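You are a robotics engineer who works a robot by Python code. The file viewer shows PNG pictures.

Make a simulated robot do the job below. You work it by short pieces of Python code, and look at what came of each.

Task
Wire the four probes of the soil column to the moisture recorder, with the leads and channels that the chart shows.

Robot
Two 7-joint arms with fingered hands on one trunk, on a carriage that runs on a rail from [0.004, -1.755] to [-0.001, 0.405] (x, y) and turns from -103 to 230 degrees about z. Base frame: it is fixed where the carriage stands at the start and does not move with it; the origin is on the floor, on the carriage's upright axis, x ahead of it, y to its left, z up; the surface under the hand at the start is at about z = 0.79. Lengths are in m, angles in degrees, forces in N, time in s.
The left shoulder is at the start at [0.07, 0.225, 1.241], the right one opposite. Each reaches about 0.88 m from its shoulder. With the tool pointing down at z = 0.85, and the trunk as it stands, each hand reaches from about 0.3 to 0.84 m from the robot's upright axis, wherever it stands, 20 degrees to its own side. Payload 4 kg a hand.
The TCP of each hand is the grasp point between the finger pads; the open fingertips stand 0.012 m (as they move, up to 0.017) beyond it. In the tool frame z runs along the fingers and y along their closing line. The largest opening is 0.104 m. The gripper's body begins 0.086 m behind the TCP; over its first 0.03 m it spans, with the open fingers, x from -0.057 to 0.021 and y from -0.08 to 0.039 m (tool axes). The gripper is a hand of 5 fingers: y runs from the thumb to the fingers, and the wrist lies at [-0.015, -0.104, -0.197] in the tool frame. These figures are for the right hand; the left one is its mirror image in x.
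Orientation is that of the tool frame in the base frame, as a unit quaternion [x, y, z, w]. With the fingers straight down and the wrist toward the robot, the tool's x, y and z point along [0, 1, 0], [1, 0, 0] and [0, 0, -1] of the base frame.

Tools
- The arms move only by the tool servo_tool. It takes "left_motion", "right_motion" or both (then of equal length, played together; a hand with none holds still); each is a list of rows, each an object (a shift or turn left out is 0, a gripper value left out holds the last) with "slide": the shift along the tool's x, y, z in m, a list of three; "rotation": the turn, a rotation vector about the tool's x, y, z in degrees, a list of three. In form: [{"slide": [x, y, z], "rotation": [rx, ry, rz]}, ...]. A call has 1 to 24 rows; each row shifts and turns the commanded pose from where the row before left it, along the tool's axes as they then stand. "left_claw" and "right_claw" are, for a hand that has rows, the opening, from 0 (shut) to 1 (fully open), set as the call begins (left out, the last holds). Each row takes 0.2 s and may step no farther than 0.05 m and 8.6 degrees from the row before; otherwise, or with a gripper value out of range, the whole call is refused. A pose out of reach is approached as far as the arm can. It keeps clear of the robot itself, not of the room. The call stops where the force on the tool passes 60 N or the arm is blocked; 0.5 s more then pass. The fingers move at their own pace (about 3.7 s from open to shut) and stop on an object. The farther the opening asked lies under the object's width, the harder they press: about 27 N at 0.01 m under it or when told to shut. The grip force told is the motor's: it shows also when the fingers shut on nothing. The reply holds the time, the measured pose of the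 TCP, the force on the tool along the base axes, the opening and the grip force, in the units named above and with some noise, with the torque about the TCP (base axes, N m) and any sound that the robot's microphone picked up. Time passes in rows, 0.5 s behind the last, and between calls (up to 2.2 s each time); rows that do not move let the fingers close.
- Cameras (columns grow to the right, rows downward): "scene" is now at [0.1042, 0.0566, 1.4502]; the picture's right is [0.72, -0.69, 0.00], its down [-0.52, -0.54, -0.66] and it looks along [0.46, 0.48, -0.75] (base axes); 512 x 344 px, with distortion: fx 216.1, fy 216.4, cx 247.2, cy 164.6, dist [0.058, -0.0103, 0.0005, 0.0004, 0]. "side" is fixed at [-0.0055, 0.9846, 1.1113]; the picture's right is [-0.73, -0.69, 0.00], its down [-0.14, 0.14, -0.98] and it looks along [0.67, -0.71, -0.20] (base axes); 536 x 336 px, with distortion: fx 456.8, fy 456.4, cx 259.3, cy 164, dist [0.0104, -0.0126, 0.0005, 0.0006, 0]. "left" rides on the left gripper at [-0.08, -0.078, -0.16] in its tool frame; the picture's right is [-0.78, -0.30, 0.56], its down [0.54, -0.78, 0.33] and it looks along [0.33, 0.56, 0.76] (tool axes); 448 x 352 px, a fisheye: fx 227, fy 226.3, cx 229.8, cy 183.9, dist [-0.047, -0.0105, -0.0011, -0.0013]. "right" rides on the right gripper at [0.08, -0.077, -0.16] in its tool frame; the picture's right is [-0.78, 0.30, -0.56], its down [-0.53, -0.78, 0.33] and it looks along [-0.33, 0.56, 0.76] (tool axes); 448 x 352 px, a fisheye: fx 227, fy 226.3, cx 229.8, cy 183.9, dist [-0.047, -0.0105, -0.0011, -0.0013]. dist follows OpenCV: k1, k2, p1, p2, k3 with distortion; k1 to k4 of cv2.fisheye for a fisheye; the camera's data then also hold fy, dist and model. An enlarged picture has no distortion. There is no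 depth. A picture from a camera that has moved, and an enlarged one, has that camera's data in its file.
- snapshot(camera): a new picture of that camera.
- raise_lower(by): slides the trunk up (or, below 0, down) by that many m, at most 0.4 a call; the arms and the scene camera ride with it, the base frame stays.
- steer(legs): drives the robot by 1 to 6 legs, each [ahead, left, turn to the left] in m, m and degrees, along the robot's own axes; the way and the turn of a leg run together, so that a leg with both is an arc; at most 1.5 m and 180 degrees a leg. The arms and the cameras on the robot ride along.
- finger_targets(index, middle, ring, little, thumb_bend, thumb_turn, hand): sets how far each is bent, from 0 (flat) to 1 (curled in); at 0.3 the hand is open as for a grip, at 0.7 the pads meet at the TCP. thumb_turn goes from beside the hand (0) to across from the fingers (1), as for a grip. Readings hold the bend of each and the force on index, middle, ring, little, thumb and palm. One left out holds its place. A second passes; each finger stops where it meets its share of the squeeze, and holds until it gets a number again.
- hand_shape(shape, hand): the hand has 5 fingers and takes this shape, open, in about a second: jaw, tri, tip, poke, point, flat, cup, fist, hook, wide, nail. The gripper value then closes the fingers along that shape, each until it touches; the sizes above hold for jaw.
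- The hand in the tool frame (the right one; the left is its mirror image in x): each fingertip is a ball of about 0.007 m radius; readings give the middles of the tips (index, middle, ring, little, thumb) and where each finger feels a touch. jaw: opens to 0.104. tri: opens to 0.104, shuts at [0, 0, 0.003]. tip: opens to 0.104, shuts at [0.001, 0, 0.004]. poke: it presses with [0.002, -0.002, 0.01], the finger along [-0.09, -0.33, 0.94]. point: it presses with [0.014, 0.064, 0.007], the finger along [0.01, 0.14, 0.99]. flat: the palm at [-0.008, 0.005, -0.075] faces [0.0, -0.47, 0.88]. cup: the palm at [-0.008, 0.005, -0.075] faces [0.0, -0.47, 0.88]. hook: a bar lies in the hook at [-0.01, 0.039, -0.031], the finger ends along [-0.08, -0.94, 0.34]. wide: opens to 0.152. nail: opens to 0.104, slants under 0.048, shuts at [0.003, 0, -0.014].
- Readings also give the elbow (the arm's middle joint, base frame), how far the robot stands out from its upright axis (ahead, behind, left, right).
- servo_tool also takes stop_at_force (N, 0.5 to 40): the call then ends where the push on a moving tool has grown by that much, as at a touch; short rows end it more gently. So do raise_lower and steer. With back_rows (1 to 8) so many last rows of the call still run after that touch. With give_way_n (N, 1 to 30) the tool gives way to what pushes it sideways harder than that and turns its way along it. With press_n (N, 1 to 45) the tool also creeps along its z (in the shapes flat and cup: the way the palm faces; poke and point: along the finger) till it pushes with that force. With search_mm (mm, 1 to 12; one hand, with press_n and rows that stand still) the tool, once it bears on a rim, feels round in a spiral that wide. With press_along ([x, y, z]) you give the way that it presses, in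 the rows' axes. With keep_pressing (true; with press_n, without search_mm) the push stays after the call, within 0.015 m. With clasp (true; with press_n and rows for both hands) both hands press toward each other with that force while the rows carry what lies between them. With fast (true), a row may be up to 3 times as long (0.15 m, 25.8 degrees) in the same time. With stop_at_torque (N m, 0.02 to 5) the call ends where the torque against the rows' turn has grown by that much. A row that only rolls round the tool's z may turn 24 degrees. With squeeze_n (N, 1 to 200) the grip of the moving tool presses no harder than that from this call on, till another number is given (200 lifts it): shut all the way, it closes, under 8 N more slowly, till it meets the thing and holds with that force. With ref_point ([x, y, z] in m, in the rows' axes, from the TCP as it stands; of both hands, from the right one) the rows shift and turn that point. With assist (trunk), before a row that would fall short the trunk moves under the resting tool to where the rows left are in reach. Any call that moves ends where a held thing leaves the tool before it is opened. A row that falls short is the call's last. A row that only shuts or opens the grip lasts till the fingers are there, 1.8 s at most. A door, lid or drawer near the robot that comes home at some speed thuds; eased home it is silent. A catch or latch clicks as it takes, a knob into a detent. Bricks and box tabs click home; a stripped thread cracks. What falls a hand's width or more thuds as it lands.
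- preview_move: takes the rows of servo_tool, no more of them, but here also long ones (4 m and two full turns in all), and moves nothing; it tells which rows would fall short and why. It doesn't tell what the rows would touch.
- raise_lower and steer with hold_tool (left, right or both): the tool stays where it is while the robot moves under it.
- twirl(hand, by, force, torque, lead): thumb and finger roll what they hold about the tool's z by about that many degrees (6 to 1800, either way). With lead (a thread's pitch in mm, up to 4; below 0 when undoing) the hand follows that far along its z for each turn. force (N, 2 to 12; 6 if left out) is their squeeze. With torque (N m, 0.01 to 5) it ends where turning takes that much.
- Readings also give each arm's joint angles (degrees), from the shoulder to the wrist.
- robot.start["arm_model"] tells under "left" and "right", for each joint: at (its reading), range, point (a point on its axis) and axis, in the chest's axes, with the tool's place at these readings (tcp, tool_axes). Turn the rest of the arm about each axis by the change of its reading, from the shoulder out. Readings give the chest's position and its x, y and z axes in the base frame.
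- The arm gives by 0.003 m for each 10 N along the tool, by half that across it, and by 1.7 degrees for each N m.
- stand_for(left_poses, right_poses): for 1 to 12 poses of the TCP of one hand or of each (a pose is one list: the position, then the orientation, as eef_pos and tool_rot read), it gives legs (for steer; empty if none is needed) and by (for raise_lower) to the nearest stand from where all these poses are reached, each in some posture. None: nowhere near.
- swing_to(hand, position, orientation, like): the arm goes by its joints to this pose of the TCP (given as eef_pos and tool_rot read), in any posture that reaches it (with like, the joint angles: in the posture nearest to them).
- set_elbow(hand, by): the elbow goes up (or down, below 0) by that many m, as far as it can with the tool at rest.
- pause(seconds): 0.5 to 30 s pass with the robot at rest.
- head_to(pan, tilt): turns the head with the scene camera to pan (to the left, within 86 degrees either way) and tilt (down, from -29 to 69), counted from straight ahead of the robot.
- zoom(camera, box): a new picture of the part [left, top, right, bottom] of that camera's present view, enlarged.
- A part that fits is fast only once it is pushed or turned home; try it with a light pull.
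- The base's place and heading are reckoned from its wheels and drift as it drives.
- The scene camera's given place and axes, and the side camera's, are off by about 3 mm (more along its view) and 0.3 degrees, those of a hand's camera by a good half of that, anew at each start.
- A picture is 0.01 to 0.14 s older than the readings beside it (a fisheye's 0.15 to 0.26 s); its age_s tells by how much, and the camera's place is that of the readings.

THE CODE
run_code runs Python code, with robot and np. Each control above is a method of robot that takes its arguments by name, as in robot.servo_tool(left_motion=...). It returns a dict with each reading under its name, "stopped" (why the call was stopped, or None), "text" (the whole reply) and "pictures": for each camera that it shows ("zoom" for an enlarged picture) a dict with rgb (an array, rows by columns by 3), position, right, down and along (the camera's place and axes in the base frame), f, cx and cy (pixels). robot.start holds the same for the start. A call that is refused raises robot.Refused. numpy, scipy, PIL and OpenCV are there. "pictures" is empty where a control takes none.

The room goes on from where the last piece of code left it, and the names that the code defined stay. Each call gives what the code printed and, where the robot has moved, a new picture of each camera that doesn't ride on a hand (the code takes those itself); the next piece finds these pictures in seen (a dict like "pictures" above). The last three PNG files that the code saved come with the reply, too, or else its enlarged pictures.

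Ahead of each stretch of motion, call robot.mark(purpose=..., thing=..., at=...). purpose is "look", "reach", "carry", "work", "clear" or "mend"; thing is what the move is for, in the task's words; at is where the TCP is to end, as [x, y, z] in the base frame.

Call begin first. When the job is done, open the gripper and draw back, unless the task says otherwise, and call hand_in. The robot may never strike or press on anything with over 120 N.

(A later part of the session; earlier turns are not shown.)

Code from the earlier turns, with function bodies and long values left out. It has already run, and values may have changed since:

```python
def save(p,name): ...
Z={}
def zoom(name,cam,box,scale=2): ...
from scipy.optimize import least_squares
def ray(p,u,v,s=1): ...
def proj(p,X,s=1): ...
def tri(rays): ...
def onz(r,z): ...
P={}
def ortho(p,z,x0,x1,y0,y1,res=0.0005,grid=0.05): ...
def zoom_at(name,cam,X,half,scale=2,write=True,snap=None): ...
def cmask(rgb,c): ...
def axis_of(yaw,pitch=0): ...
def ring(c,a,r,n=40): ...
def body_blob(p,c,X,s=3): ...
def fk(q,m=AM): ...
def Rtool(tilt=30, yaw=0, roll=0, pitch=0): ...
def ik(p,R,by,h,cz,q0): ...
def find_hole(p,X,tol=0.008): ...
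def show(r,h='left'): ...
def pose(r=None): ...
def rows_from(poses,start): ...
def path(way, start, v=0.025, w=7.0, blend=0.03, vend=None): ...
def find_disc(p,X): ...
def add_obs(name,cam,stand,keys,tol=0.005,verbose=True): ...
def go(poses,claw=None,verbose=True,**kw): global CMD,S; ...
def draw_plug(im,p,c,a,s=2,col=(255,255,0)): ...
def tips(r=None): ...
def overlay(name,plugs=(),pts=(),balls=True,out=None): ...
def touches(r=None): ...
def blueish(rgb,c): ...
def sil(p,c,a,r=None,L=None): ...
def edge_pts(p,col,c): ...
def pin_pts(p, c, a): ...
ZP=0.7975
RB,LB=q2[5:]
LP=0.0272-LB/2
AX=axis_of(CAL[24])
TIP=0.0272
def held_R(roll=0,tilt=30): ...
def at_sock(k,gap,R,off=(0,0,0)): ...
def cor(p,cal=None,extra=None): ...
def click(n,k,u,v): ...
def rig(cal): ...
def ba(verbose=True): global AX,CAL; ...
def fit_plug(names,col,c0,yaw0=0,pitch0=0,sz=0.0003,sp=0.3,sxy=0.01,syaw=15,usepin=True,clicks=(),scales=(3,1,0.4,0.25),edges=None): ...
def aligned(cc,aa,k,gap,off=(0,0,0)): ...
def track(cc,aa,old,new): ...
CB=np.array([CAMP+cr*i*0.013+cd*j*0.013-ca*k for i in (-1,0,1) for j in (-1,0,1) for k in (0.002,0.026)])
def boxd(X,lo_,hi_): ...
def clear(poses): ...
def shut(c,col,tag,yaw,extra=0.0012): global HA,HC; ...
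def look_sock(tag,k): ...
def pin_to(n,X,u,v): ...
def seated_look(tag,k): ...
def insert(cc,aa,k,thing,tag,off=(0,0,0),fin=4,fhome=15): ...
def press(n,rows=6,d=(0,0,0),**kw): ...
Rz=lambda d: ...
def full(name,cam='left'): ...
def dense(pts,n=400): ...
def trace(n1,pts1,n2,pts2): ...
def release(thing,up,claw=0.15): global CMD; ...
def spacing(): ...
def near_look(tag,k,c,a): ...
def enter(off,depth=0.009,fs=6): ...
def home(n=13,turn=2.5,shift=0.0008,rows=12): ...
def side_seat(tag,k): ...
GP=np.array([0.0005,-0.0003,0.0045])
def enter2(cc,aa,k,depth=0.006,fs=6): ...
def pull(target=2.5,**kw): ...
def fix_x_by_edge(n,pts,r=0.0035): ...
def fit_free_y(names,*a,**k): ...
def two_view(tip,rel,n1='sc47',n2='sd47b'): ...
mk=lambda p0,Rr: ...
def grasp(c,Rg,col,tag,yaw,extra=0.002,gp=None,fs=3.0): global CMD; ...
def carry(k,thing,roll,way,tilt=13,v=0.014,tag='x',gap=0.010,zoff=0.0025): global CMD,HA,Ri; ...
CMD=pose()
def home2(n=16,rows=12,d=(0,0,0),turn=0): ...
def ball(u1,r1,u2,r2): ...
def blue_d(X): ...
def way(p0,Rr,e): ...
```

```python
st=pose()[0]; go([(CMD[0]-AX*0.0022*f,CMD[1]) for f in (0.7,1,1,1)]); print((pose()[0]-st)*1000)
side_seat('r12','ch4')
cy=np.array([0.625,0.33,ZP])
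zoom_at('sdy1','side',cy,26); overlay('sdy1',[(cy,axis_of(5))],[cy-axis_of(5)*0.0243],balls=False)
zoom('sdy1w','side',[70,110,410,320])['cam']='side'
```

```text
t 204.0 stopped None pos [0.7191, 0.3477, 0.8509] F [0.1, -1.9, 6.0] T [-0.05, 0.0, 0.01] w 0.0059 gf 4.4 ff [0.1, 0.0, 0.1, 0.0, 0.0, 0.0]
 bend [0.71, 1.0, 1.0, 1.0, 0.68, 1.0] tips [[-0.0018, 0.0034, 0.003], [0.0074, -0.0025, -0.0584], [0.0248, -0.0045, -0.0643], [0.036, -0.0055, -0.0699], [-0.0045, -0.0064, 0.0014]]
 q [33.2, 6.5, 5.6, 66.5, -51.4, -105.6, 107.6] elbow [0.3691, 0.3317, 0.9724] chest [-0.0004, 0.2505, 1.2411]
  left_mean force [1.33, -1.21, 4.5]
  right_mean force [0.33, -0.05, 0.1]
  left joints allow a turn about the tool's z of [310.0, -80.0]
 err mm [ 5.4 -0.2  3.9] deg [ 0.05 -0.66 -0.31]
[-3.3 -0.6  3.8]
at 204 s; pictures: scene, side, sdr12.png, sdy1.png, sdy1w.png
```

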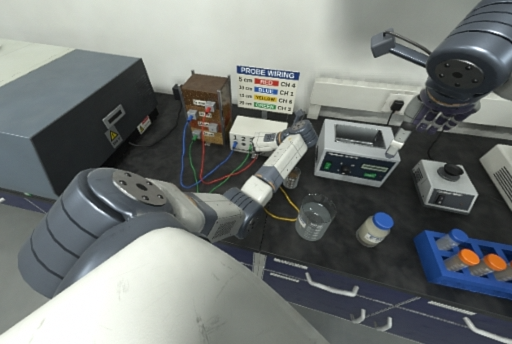

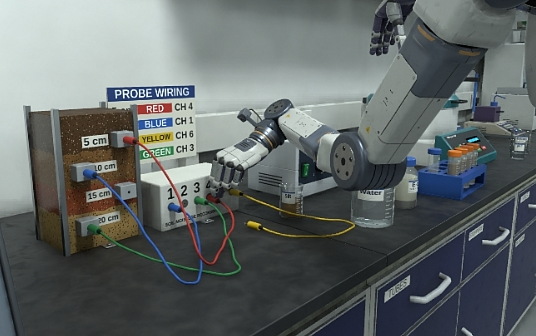

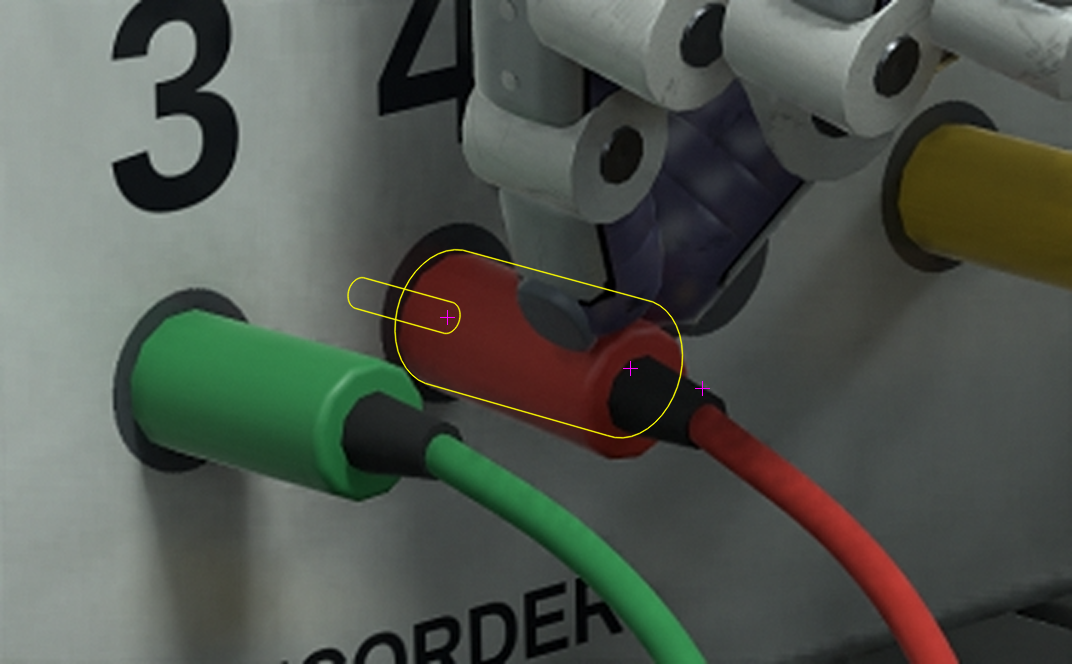

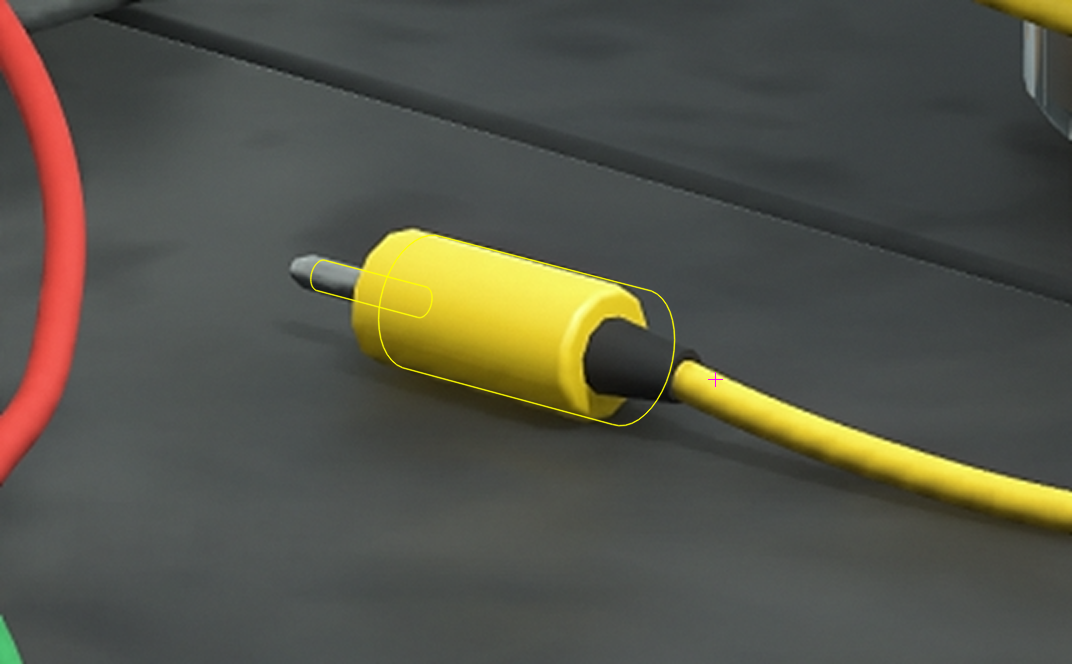

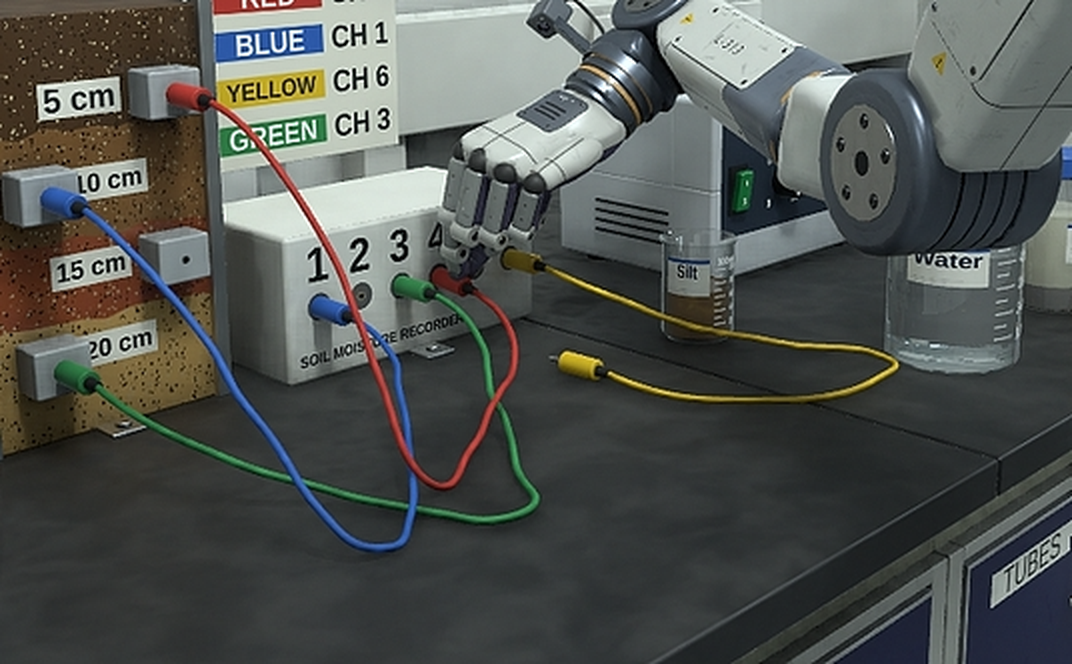

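```python
p0,Rr=pose()
robot.mark(purpose='clear',thing='red plug in channel 4',at=(p0+[0,0,0.004]).tolist())
b=CMD[0]
go([(b+[0.001,0,0.004],CMD[1]),(b+[0.0015,0,0.007],CMD[1])],claw=0.15,squeeze_n=12)
side_seat('r13','ch4'); cs=P['ch4']-AX*LB/2
zoom_at('lr13','left',cs+[0,0.014,0],50); overlay('lr13',[(cs,AX),(P['ch3']-AX*LB/2,AX)],[P['ch4']])
```

```text
t 205.0 stopped None pos [0.7209, 0.3483, 0.8539] F [0.3, -0.7, 1.2] T [0.0, 0.0, -0.01] w 0.0177 gf 0.1 ff [0.1, 0.1, 0.0, 0.0, 0.1, 0.0]
 bend [0.63, 0.93, 0.95, 0.96, 0.63, 1.0] tips [[0.0002, 0.0148, 0.0041], [0.0089, -0.0041, -0.048], [0.0251, -0.0067, -0.0566], [0.0368, -0.0081, -0.062], [-0.0002, -0.0172, 0.0033]]
 q [33.7, 6.7, 5.6, 66.4, -51.4, -105.9, 107.1] elbow [0.375, 0.3301, 0.9706] chest [0.0003, 0.2508, 1.2409]
  left joints allow a turn about the tool's z of [310.0, -80.0]
 err mm [ 5.7  0.4 -0.1] deg [ 0.03 -0.42 -0.28]
at 205 s; pictures: scene, side, sdr13.png, lr13.png
```

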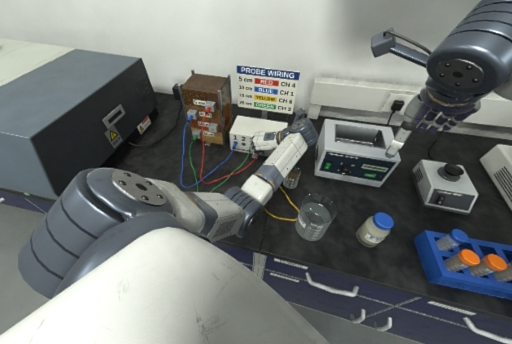

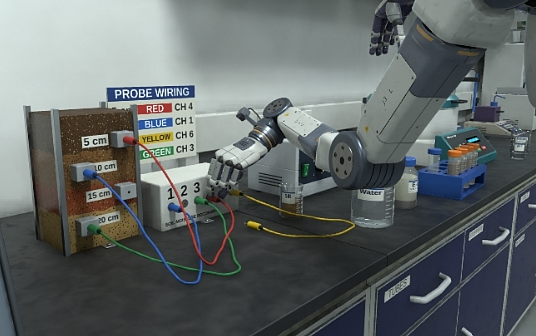

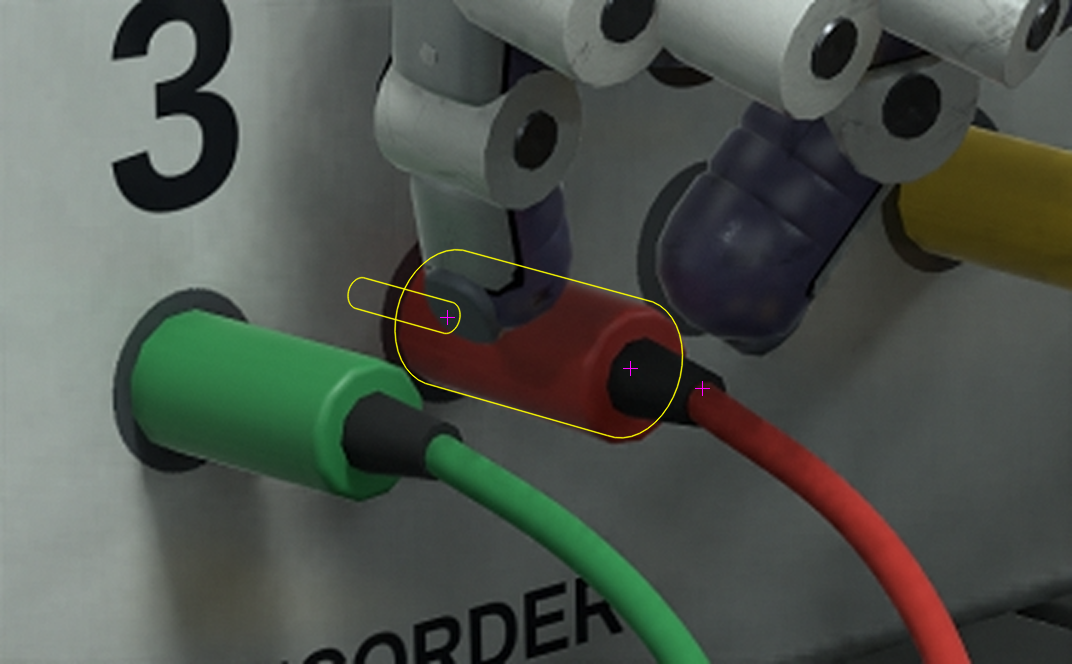

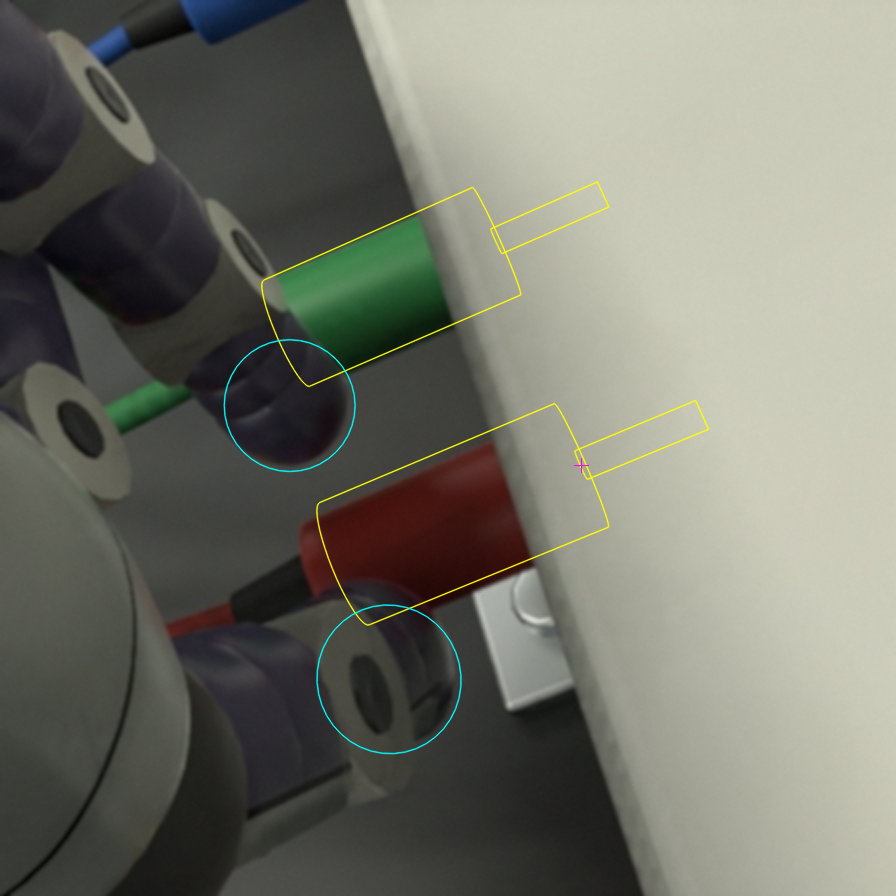

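```python
Z['sdy1']['cx']+=1.0
c,a,q=fit_plug('sdy1','y',cy+[0.002,0.001,0],5,usepin=False,clicks=[('sdy1',TIP,296,270),('sdy1',-0.0243,686,376)])
yw=q[3]; cy=c.copy()
Rg=Rtool(13,yw,0.3); g=np.r_[c[:2],ZP]-a*0.002-Rg@GP
CMD=pose(); p0,Rr=CMD
way=[(p0+[-0.004,-0.003,0.018],Rr),(np.array([0.67,g[1]+0.002,0.866]),Rg),(g+[0,0,0.04],Rg),(g+[0,0,0.02],Rg)]
ps=path(way,CMD,v=0.015,w=5,blend=0.02)
m=clear(ps+[(g,Rg)])
t=robot.preview_move(left_motion=rows_from(ps+[(g,Rg)],CMD))['text']; print(t)
assert m>0.004 and t.startswith('every')
robot.mark(purpose='reach',thing='free plug of the yellow lead',at=g.tolist())
go(ps,claw=0.19,squeeze_n=12)
side_seat('r14','ch4')
zoom_at('ly2','left',c,40)
c,a,q=fit_plug('ly2','y',np.r_[c[:2],ZP],yw); overlay('ly2',[(c,a)])
full('ly2f');
```

```text
plug [0.6279 0.3312 0.7975] yaw 4.3 pitch 0.0 inl [0.45] [0] cost 5.9
[(('cuff', 'silt'), 0.031), (('wrist', 'water'), 0.037), (('knuck', 'rec'), 0.038), (('knuck', 'silt'), 0.046)]
every row is in reach
left fingertips at the last pose, as now bent (base frame): [[0.625, 0.347, 0.798], [0.607, 0.326, 0.846], [0.589, 0.322, 0.851], [0.577, 0.32, 0.854], [0.628, 0.315, 0.799]]
t 207.6 stopped None pos [0.6261, 0.3295, 0.8218] F [-0.4, 0.1, 0.0] T [0.02, 0.02, 0.01] w 0.0201 gf 0.0 ff [0.0, 0.0, 0.0, 0.1, 0.0, 0.0]
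 bend [0.62, 0.93, 0.95, 0.96, 0.62, 1.0] tips [[0.0004, 0.0155, 0.0051], [0.0089, -0.0041, -0.048], [0.0251, -0.0067, -0.0566], [0.0368, -0.0081, -0.062], [-0.0002, -0.0172, 0.0033]]
 q [18.9, -1.2, 10.8, 90.4, -46.6, -109.6, 104.9] elbow [0.2832, 0.3311, 0.9266] chest [0.0004, 0.2508, 1.241]
  left joints allow a turn about the tool's z of [340.0, -110.0]
 err mm [ 0.7 -1.8 -0.2] deg [ 0.03  0.01 -0.11]
plug [0.6257 0.3291 0.7976] yaw 4.1 pitch 0.0 inl [0.53] [8] cost 13.2
at 208 s; pictures: scene, side, sdr14.png, ly2.png, ly2f.png
```

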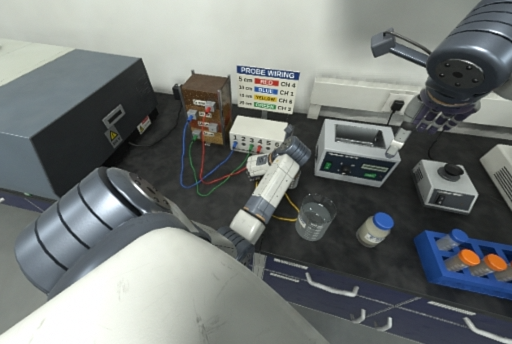

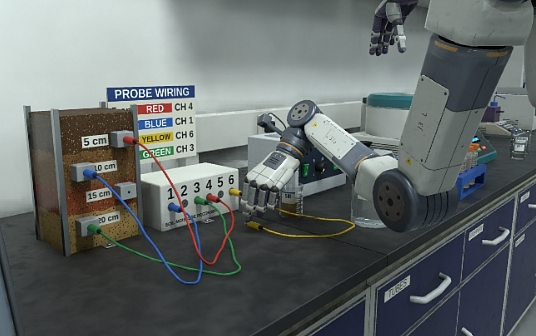

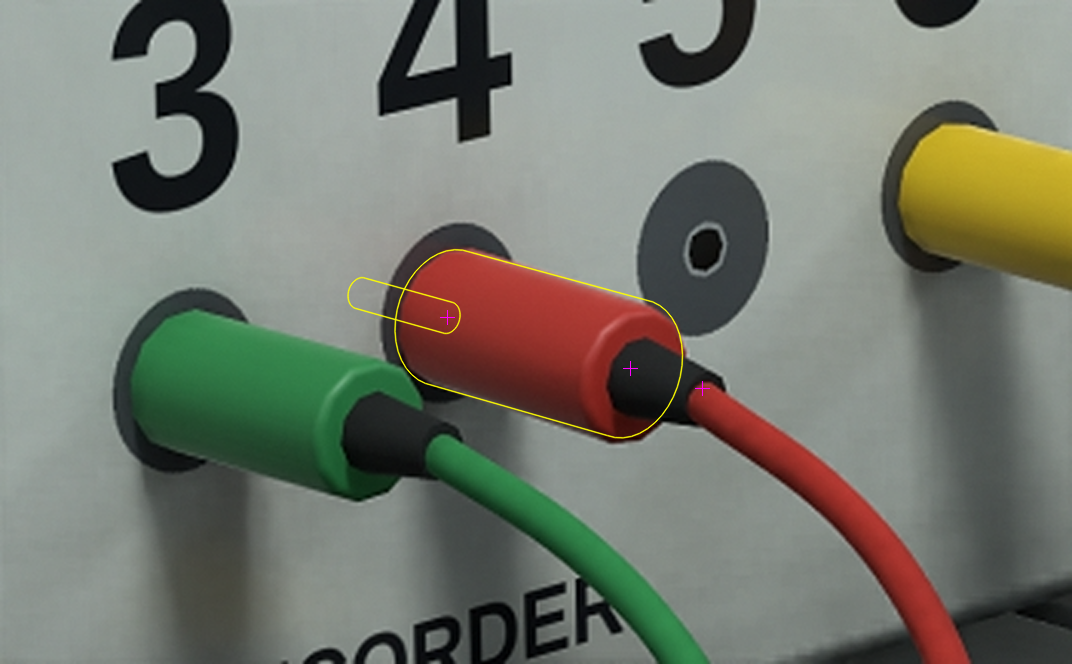

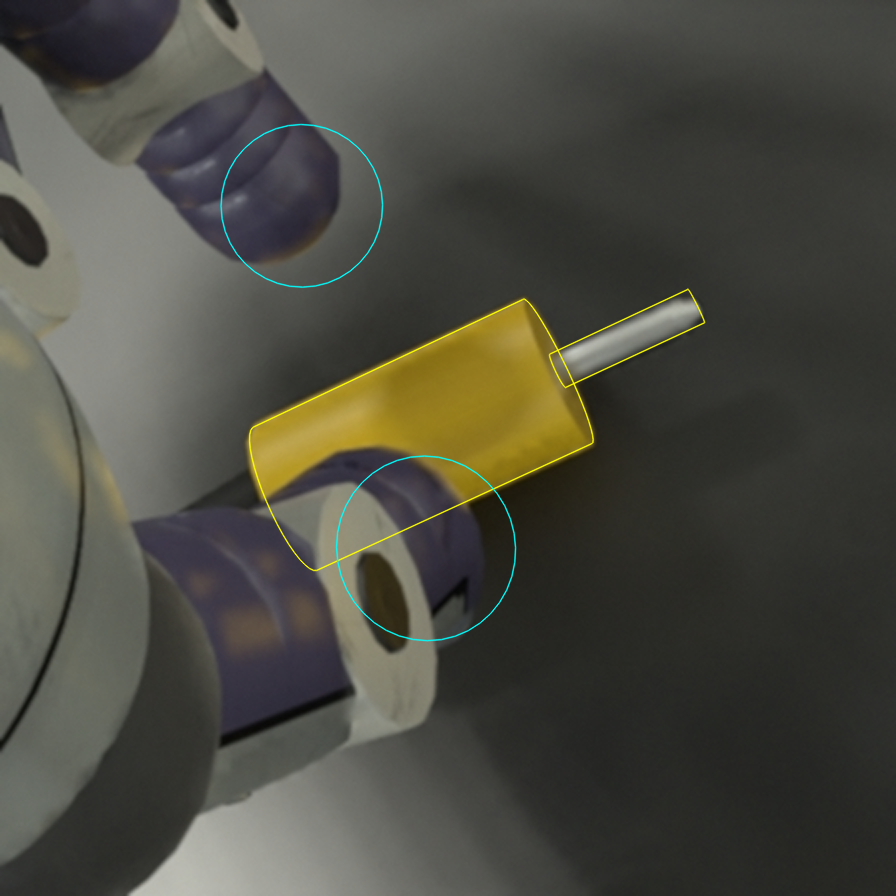

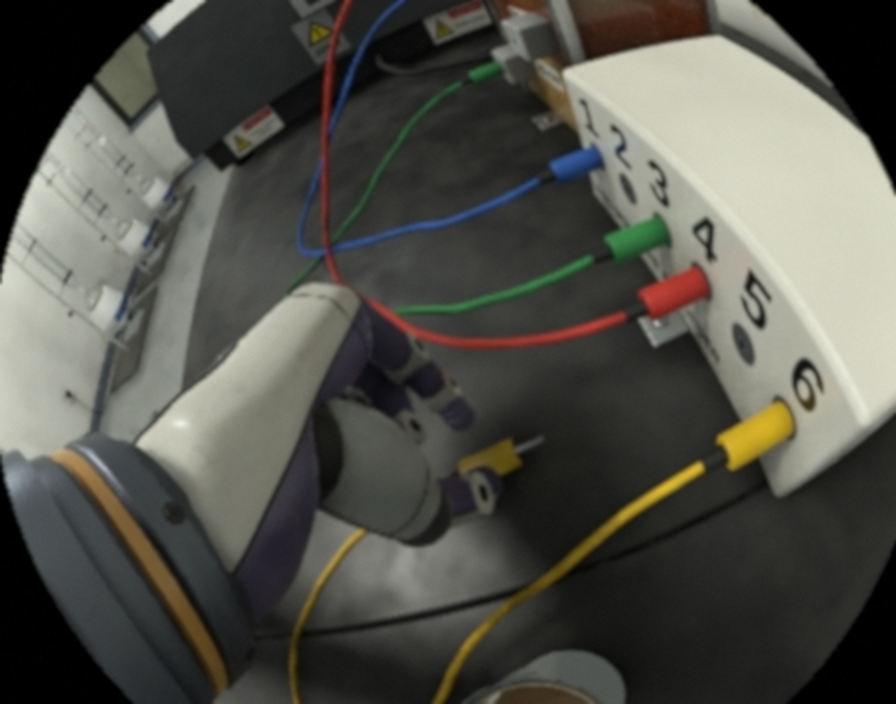

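```python
cyl,ayl=c,a
zoom('sdy3','side',[70,110,370,300])['cam']='side'
zoom('scy3','scene',[165,90,325,230])['cam']='scene'
print(CB)
```

```text
[[-0.0776 -0.0652 -0.1731]
 [-0.0856 -0.0785 -0.1913]
 [-0.0706 -0.0753 -0.1688]
 [-0.0786 -0.0886 -0.187 ]
 [-0.0636 -0.0853 -0.1644]
 [-0.0716 -0.0987 -0.1827]
 [-0.0876 -0.069  -0.1658]
 [-0.0956 -0.0824 -0.1841]
 [-0.0807 -0.0791 -0.1615]
 [-0.0887 -0.0925 -0.1798]
 [-0.0737 -0.0892 -0.1572]
 [-0.0817 -0.1026 -0.1755]
 [-0.0977 -0.0729 -0.1586]
 [-0.1057 -0.0862 -0.1769]
 [-0.0907 -0.083  -0.1543]
 [-0.0988 -0.0963 -0.1725]
 [-0.0838 -0.0931 -0.15  ]
 [-0.0918 -0.1064 -0.1682]]
at 208 s; pictures: sdy3.png, scy3.png
```

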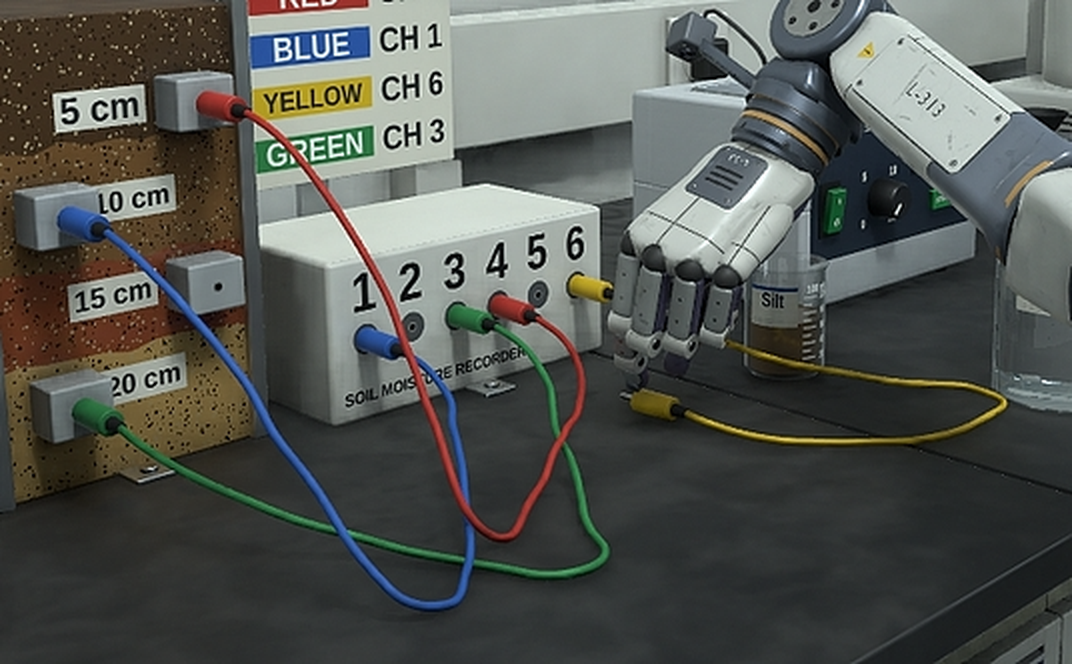

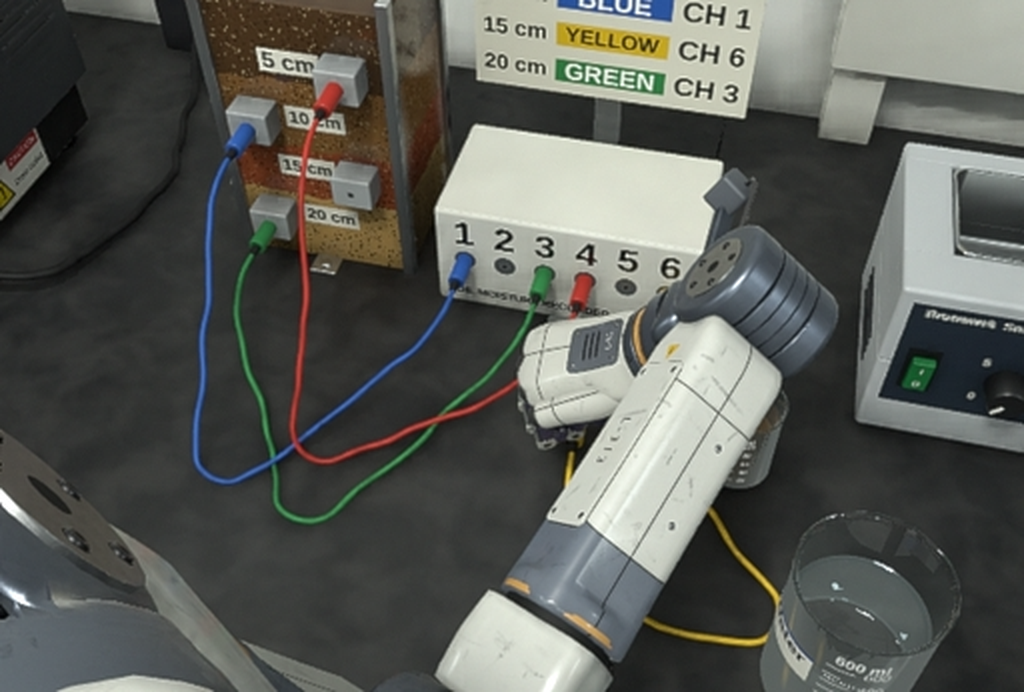

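```python
RC=trace('sdy3',[(248,114),(280,138),(315,180),(350,232),(385,290),(405,352),(432,420),(452,478),(475,522),(505,539),(530,503),(560,445)],'scy3',[(316,120),(307,145),(302,190),(304,250),(306,305),(301,360),(293,420),(298,447),(322,462),(380,443),(440,420),(480,404),(516,384)])
def handpts(p,R):
    # rough hand volume: fingers (4 columns), back of the hand, cuff
    L=[]
    for x in (-0.010,0.010,0.029,0.046):
        for y,z in [(0.020,-0.030),(0.024,-0.050),(0.024,-0.070),(0.0,-0.035),(0.005,-0.09),(-0.02,-0.11)]: L.append((x,y-0.12*max(0,x),z,0.011))
    L+=[(0,0.011,0.004,0.007),(0,0.019,-0.011,0.007),(0.015,-0.04,-0.12,0.042),(0.015,-0.065,-0.145,0.042),(0.015,-0.104,-0.197,0.066)]
    L=np.array(L); return p+L[:,:3]@R.T,L[:,3]
RD=np.vstack([np.linspace(u,v,10) for u,v in zip(RC[:-1],RC[1:])])
PL=np.linspace(P['p5'],P['p5']-AX*0.038,12)
for rl in (10,20,25,30,35):
    R=Rtool(13,0,rl)
    for gap in (0.012,-LP):
        p=P['p15']-AX*(gap+TIP+0.002)-R@GP; X,r=handpts(p,R)
        d=(np.linalg.norm(X[:,None]-RD[None],axis=2)-r[:,None]).min(); d2=(np.linalg.norm(X[:,None]-PL[None],axis=2)-r[:,None]).min()-0.007
        print(rl,gap,'cord %.3f plug %.3f'%(d,d2),end=' '); clear([(p,R)])
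```

```text
[0.708 0.548 0.989] miss 0.3
[0.681 0.547 0.979] miss 0.4
[0.658 0.543 0.961] miss 0.2
[0.637 0.538 0.936] miss 0.1
[0.617 0.533 0.91 ] miss 0.3
[0.602 0.533 0.881] miss 0.4
[0.582 0.533 0.851] miss 0.3
[0.566 0.535 0.826] miss 0.0
[0.689 0.422 0.733] miss 0.1
[0.562 0.506 0.788] miss 0.0
[0.565 0.486 0.799] miss 0.0
[0.595 0.439 0.81 ] miss 0.1
10 0.012 cord -0.001 plug 0.001 [(('knuck', 'p5'), 0.033), (('knuck', 'col'), 0.052), (('cuff', 'p5'), 0.052), (('knuck', 'p10'), 0.059)]
10 -0.01352721486268215 cord 0.000 plug -0.005 [(('knuck', 'p5'), 0.007), (('knuck', 'col'), 0.026), (('cuff', 'p5'), 0.03), (('cuff', 'col'), 0.038)]
20 0.012 cord -0.008 plug 0.006 [(('knuck', 'p5'), 0.033), (('knuck', 'col'), 0.052), (('cuff', 'p5'), 0.062), (('cuff', 'col'), 0.068)]
20 -0.01352721486268215 cord 0.000 plug 0.003 [(('knuck', 'p5'), 0.007), (('knuck', 'col'), 0.026), (('cuff', 'p5'), 0.043), (('cuff', 'col'), 0.044)]
25 0.012 cord -0.006 plug 0.008 [(('knuck', 'p5'), 0.033), (('knuck', 'col'), 0.052), (('knuck', 'rec'), 0.066), (('cuff', 'p5'), 0.067)]
25 -0.01352721486268215 cord 0.001 plug 0.006 [(('knuck', 'p5'), 0.007), (('knuck', 'col'), 0.026), (('cuff', 'col'), 0.048), (('cuff', 'p5'), 0.049)]
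30 0.012 cord -0.002 plug 0.012 [(('knuck', 'p5'), 0.033), (('knuck', 'col'), 0.052), (('knuck', 'rec'), 0.062), (('knuck', 'p15'), 0.067)]
30 -0.01352721486268215 cord 0.005 plug 0.010 [(('knuck', 'p5'), 0.008), (('knuck', 'col'), 0.026), (('knuck', 'rec'), 0.047), (('cuff', 'col'), 0.053)]
35 0.012 cord -0.003 plug 0.017 [(('knuck', 'p5'), 0.034), (('knuck', 'col'), 0.052), (('knuck', 'rec'), 0.057), (('knuck', 'p15'), 0.066)]
35 -0.01352721486268215 cord 0.009 plug 0.016 [(('knuck', 'p5'), 0.01), (('knuck', 'col'), 0.026), (('knuck', 'rec'), 0.041), (('cuff', 'rec'), 0.051)]
at 208 s; pictures: none, as the robot has not moved
```

```python
c,a=cyl,ayl
Rg=Rtool(13,4.2,0.3)
good=grasp(np.r_[c[:2],ZP]-a*0.0012+axis_of(94)*0.0003,Rg,'y','y4',4.2,extra=0.0025,fs=3)
print(good)
zoom_at('sdy4','side',c+[0,0,0.01],30);
```

```text
t 210.2 stopped stopped in row 10 (left hand): the force on the tool changed by as much as was asked; the commanded pose now lies on the row's line, as far along as the tool got pos [0.6231, 0.3323, 0.8035] F [0.9, -0.1, 2.3] T [-0.03, 0.02, 0.0] w 0.0185 gf 0.1 ff [0.1, 0.1, 0.0, 0.1, 1.9, 0.0]
 bend [0.62, 0.93, 0.95, 0.96, 0.64, 1.0] tips [[0.0004, 0.0155, 0.0051], [0.0089, -0.0041, -0.048], [0.0251, -0.0067, -0.0566], [0.0368, -0.0081, -0.062], [0.0, -0.0185, 0.0032]]
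 q [17.6, -0.9, 10.6, 88.7, -45.2, -107.7, 107.3] elbow [0.2838, 0.3373, 0.9246] chest [0.0, 0.2509, 1.2409]
  left_touch [None, None, None, None, [0.006, -0.0194, 0.0119]]
  left joints allow a turn about the tool's z of [160.0, -120.0]
  stopped in row 10 (left hand) the force on the tool changed by as much as was asked; the commanded pose now lies on the row's line, as far along as the tool got
 err mm [-0.8  2.7  5.7] deg [ 0.04  0.01 -0.12]
touch z 0.001502130290236825 spacing 0.034
t 211.6 stopped None pos [0.6251, 0.3319, 0.8029] F [-0.4, -2.1, 6.2] T [-0.1, 0.0, 0.02] w 0.0093 gf 11.7 ff [9.7, 0.0, 0.0, 0.0, 15.4, 0.0]
 bend [0.68, 0.97, 0.99, 1.0, 0.67, 1.0] tips [[-0.0026, 0.01, 0.0042], [0.0095, -0.0026, -0.0528], [0.0247, -0.0072, -0.0615], [0.0374, -0.0068, -0.0672], [-0.0001, -0.014, 0.0031]]
 q [17.6, -0.9, 10.7, 88.6, -45.0, -107.3, 107.4] elbow [0.2799, 0.3387, 0.9226] chest [-0.0023, 0.2494, 1.2411]
  left_mean force [-0.41, -2.43, 6.31]
  left_touch [[-0.0013, 0.006, 0.005], None, None, None, [0.002, -0.0101, 0.0066]]
  right_mean force [0.24, 0.08, -0.06]
  left joints allow a turn about the tool's z of [160.0, -110.0]
 err mm [ 2.  -0.4  1.9] deg [-0.22 -0.24 -0.03]
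[array([0.6271, 0.3381, 0.7983]), array([0.6254, 0.3218, 0.796 ])]
plug [0.6281 0.3332 0.7977] yaw 1.2 pitch 0.1 inl [0.41] [8] cost 20.3
[-0.0018  0.0011  0.0057] [-0.9726 -0.0503  0.2268]
True
at 212 s; pictures: scene, side, ly4.png, sdy4.png
```

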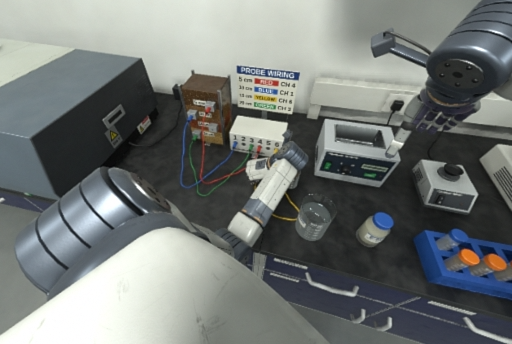

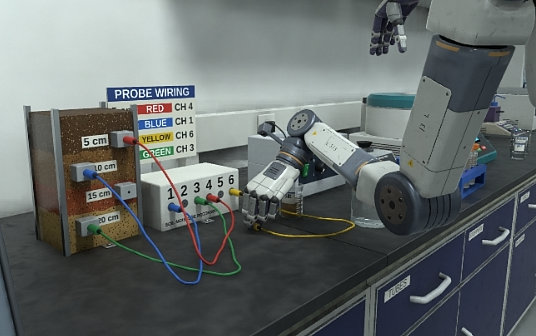

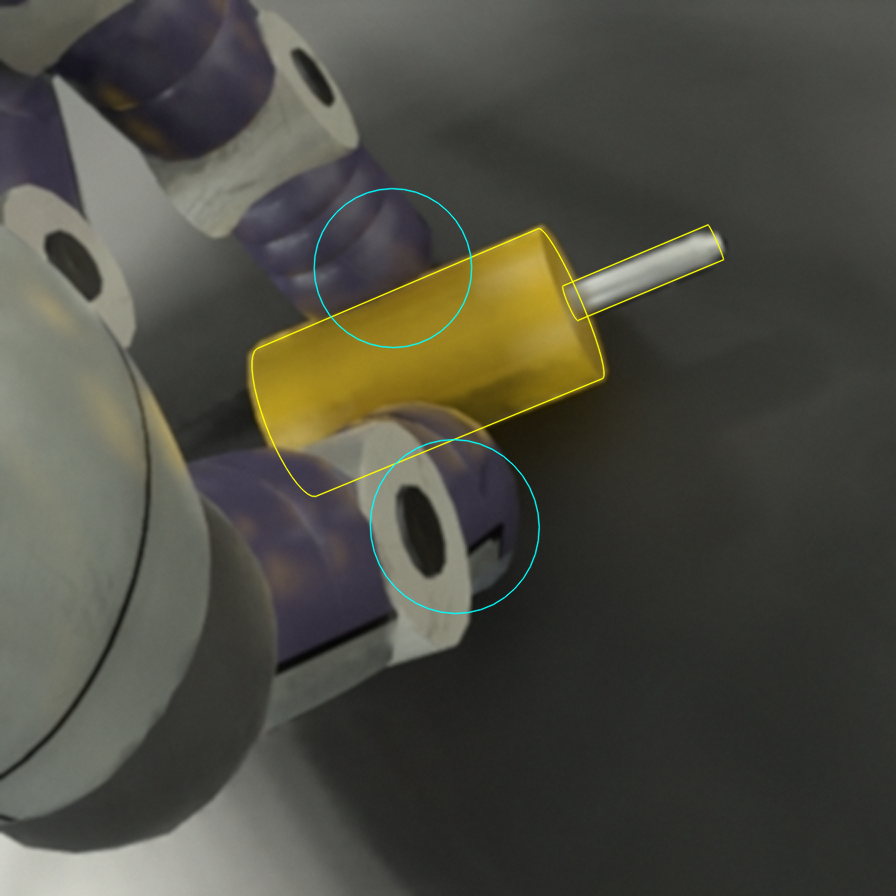

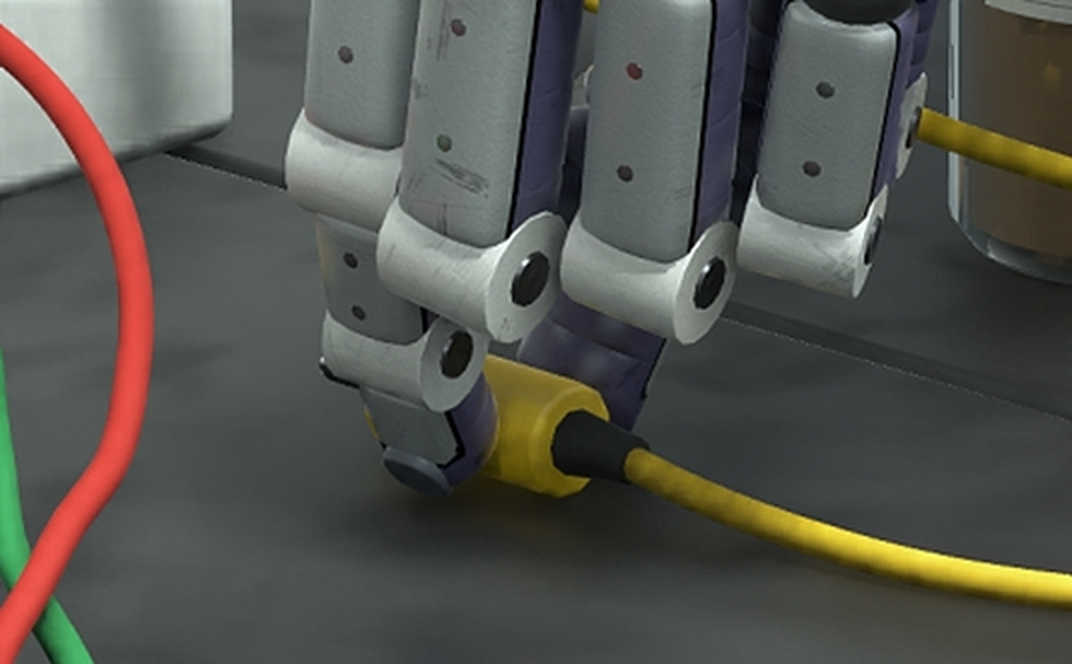

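```python
HC=np.array([-0.0018,0.0002,0.0060])
def way(p0,Rr,e):
    R1=Rtool(13,2,8); R2=Rtool(13,1,26)
    return [(p0+[0.008,0.002,0.05],Rr),(np.array([0.665,0.36,0.905]),R1),(np.array([0.702,0.46,0.908]),R2),(e[0]+[0,-0.02,0.002],e[1])]
c,a=carry('p15','free plug of the yellow lead to the 15 cm probe',32,way,tilt=13,tag='y5')
print(touches())
```

```text
[(('knuck', 'p5'), 0.006), (('knuck', 'col'), 0.024), (('cuff', 'silt'), 0.034), (('wrist', 'water'), 0.039)]
every row is in reach
left fingertips at the last pose, as n
t 217.6 stopped None pos [0.7027, 0.5451, 0.8932] F [0.6, -0.3, -1.0] T [0.0, 0.01, -0.03] w 0.0077 gf 4.8 ff [4.8, 0.0, 0.0, 0.0, 5.0, 0.0]
 bend [0.65, 1.0, 1.0, 1.0, 0.67, 1.0] tips [[-0.0005, 0.012, 0.0044], [0.0092, -0.0014, -0.0582], [0.0246, -0.0043, -0.0646], [0.0371, -0.0061, -0.0701], [-0.0006, -0.0114, 0.003]]
 q [19.4, 16.4, 16.6, 80.1, -61.7, -97.4, 90.5] elbow [0.3393, 0.4229, 0.9444] chest [0.0001, 0.2504, 1.2416]
  left_touch [[-0.0012, 0.0068, 0.0054], None, None, None, [-0.0012, -0.0058, 0.0033]]
  left joints allow a turn about the tool's z of [310.0, -100.0]
 err mm [-2.9 -0.1 -1.9] deg [-0.13  0.08  0.17]
[array([0.7049, 0.5536, 0.8926]), array([0.7047, 0.5418, 0.8877])]
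at 218 s; pictures: scene, side, ly5.png, sdy5.png
```

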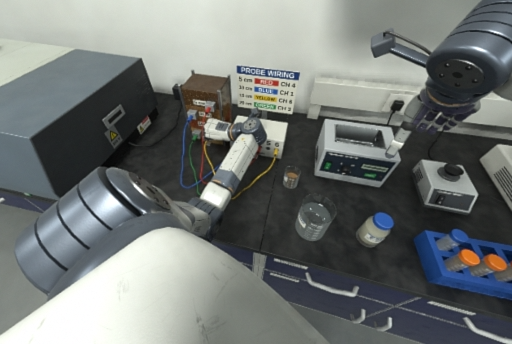

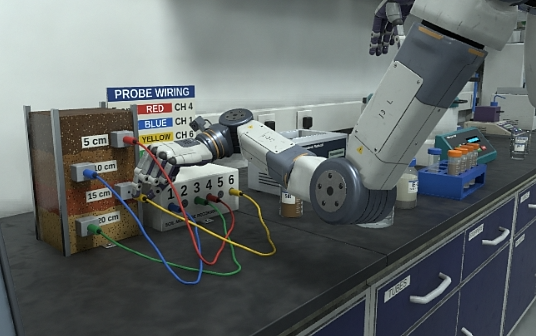

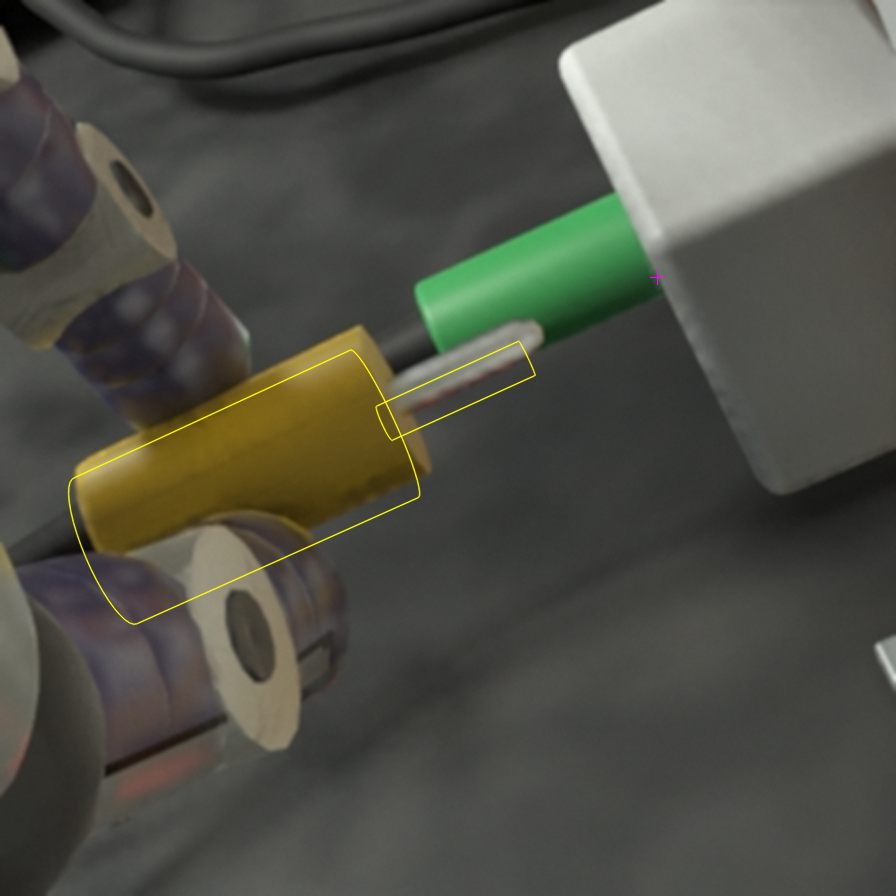

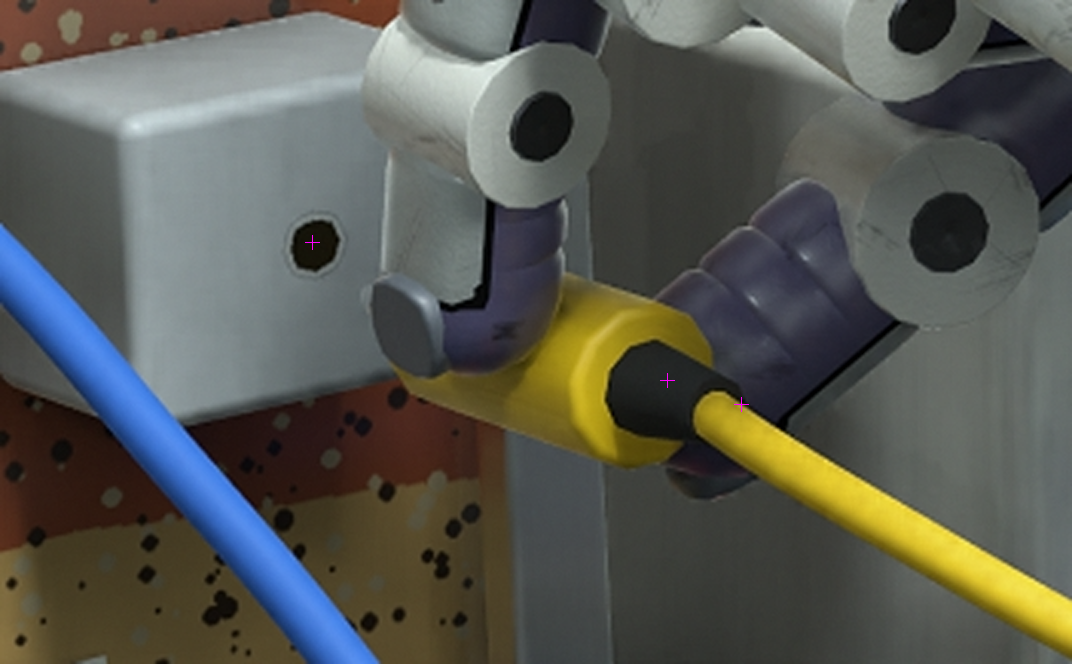

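```python
def pin_block(n,k,cl):
    p=cor(Z[n]); cl=np.array(cl,float); AY=np.array([-AX[1],AX[0],0])
    def f(q):
        X=[P[k]+AY*q[2]*1e-3*sy+np.array([0,0,q[3]*1e-3*sz]) for sy,sz in ((1,1),(-1,1),(-1,-1))]
        return (proj(p,np.array(X),2)+q[:2]-cl).ravel()
    s=least_squares(f,[0,0,16,14]); print('block',s.x,s.fun)
    Z[n]['cx']+=s.x[0]/2; Z[n]['cy']+=s.x[1]/2
pin_block('ly5','p15',[(555,51),(660,256),(772,498)])
pin_to('sdy5',P['p15'],314.5,244.5)
cc,aa,q=fit_plug(['ly5','sdy5'],'y',c+[0.001,0.001,0],0,1,sz=0.003,sp=5,sxy=0.004,syaw=6,usepin=False,clicks=[('sdy5',-LB/2,642,385),('sdy5',-0.0243,712,414),('ly5',TIP,540,330)],
 edges={'ly5':[(90,456),(140,432),(260,373),(355,328),(428,471),(330,518),(74,480),(92,537),(420,440)],'sdy5':[(572,275),(660,302),(415,394),(520,433),(615,466),(710,360),(700,327)]})
print((cc+aa*TIP-P['p15'])*1000); p_,R_=pose(); print(R_.T@(cc-p_),R_.T@aa)
overlay('ly5',[(cc,aa)],[P['p15']]); overlay('sdy5',[(cc,aa)],[P['p15']])
```

```text
block [  1.7854 -16.5839  18.0155  12.5992] [ 0.715  -0.3476 -3.4544  1.7031  2.7394 -1.3555]
sdy5 shift [2.4206 2.0583]
plug [0.7064 0.5496 0.8882] yaw -0.7 pitch 0.4 inl [0.56 0.57] [0, 0] cost 75.9
[-12.3411   0.7346  -2.2834]
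[-0.0021  0.0011  0.0073] [-0.9774 -0.0288  0.2096]
at 218 s; pictures: ly5.png, sdy5.png
```

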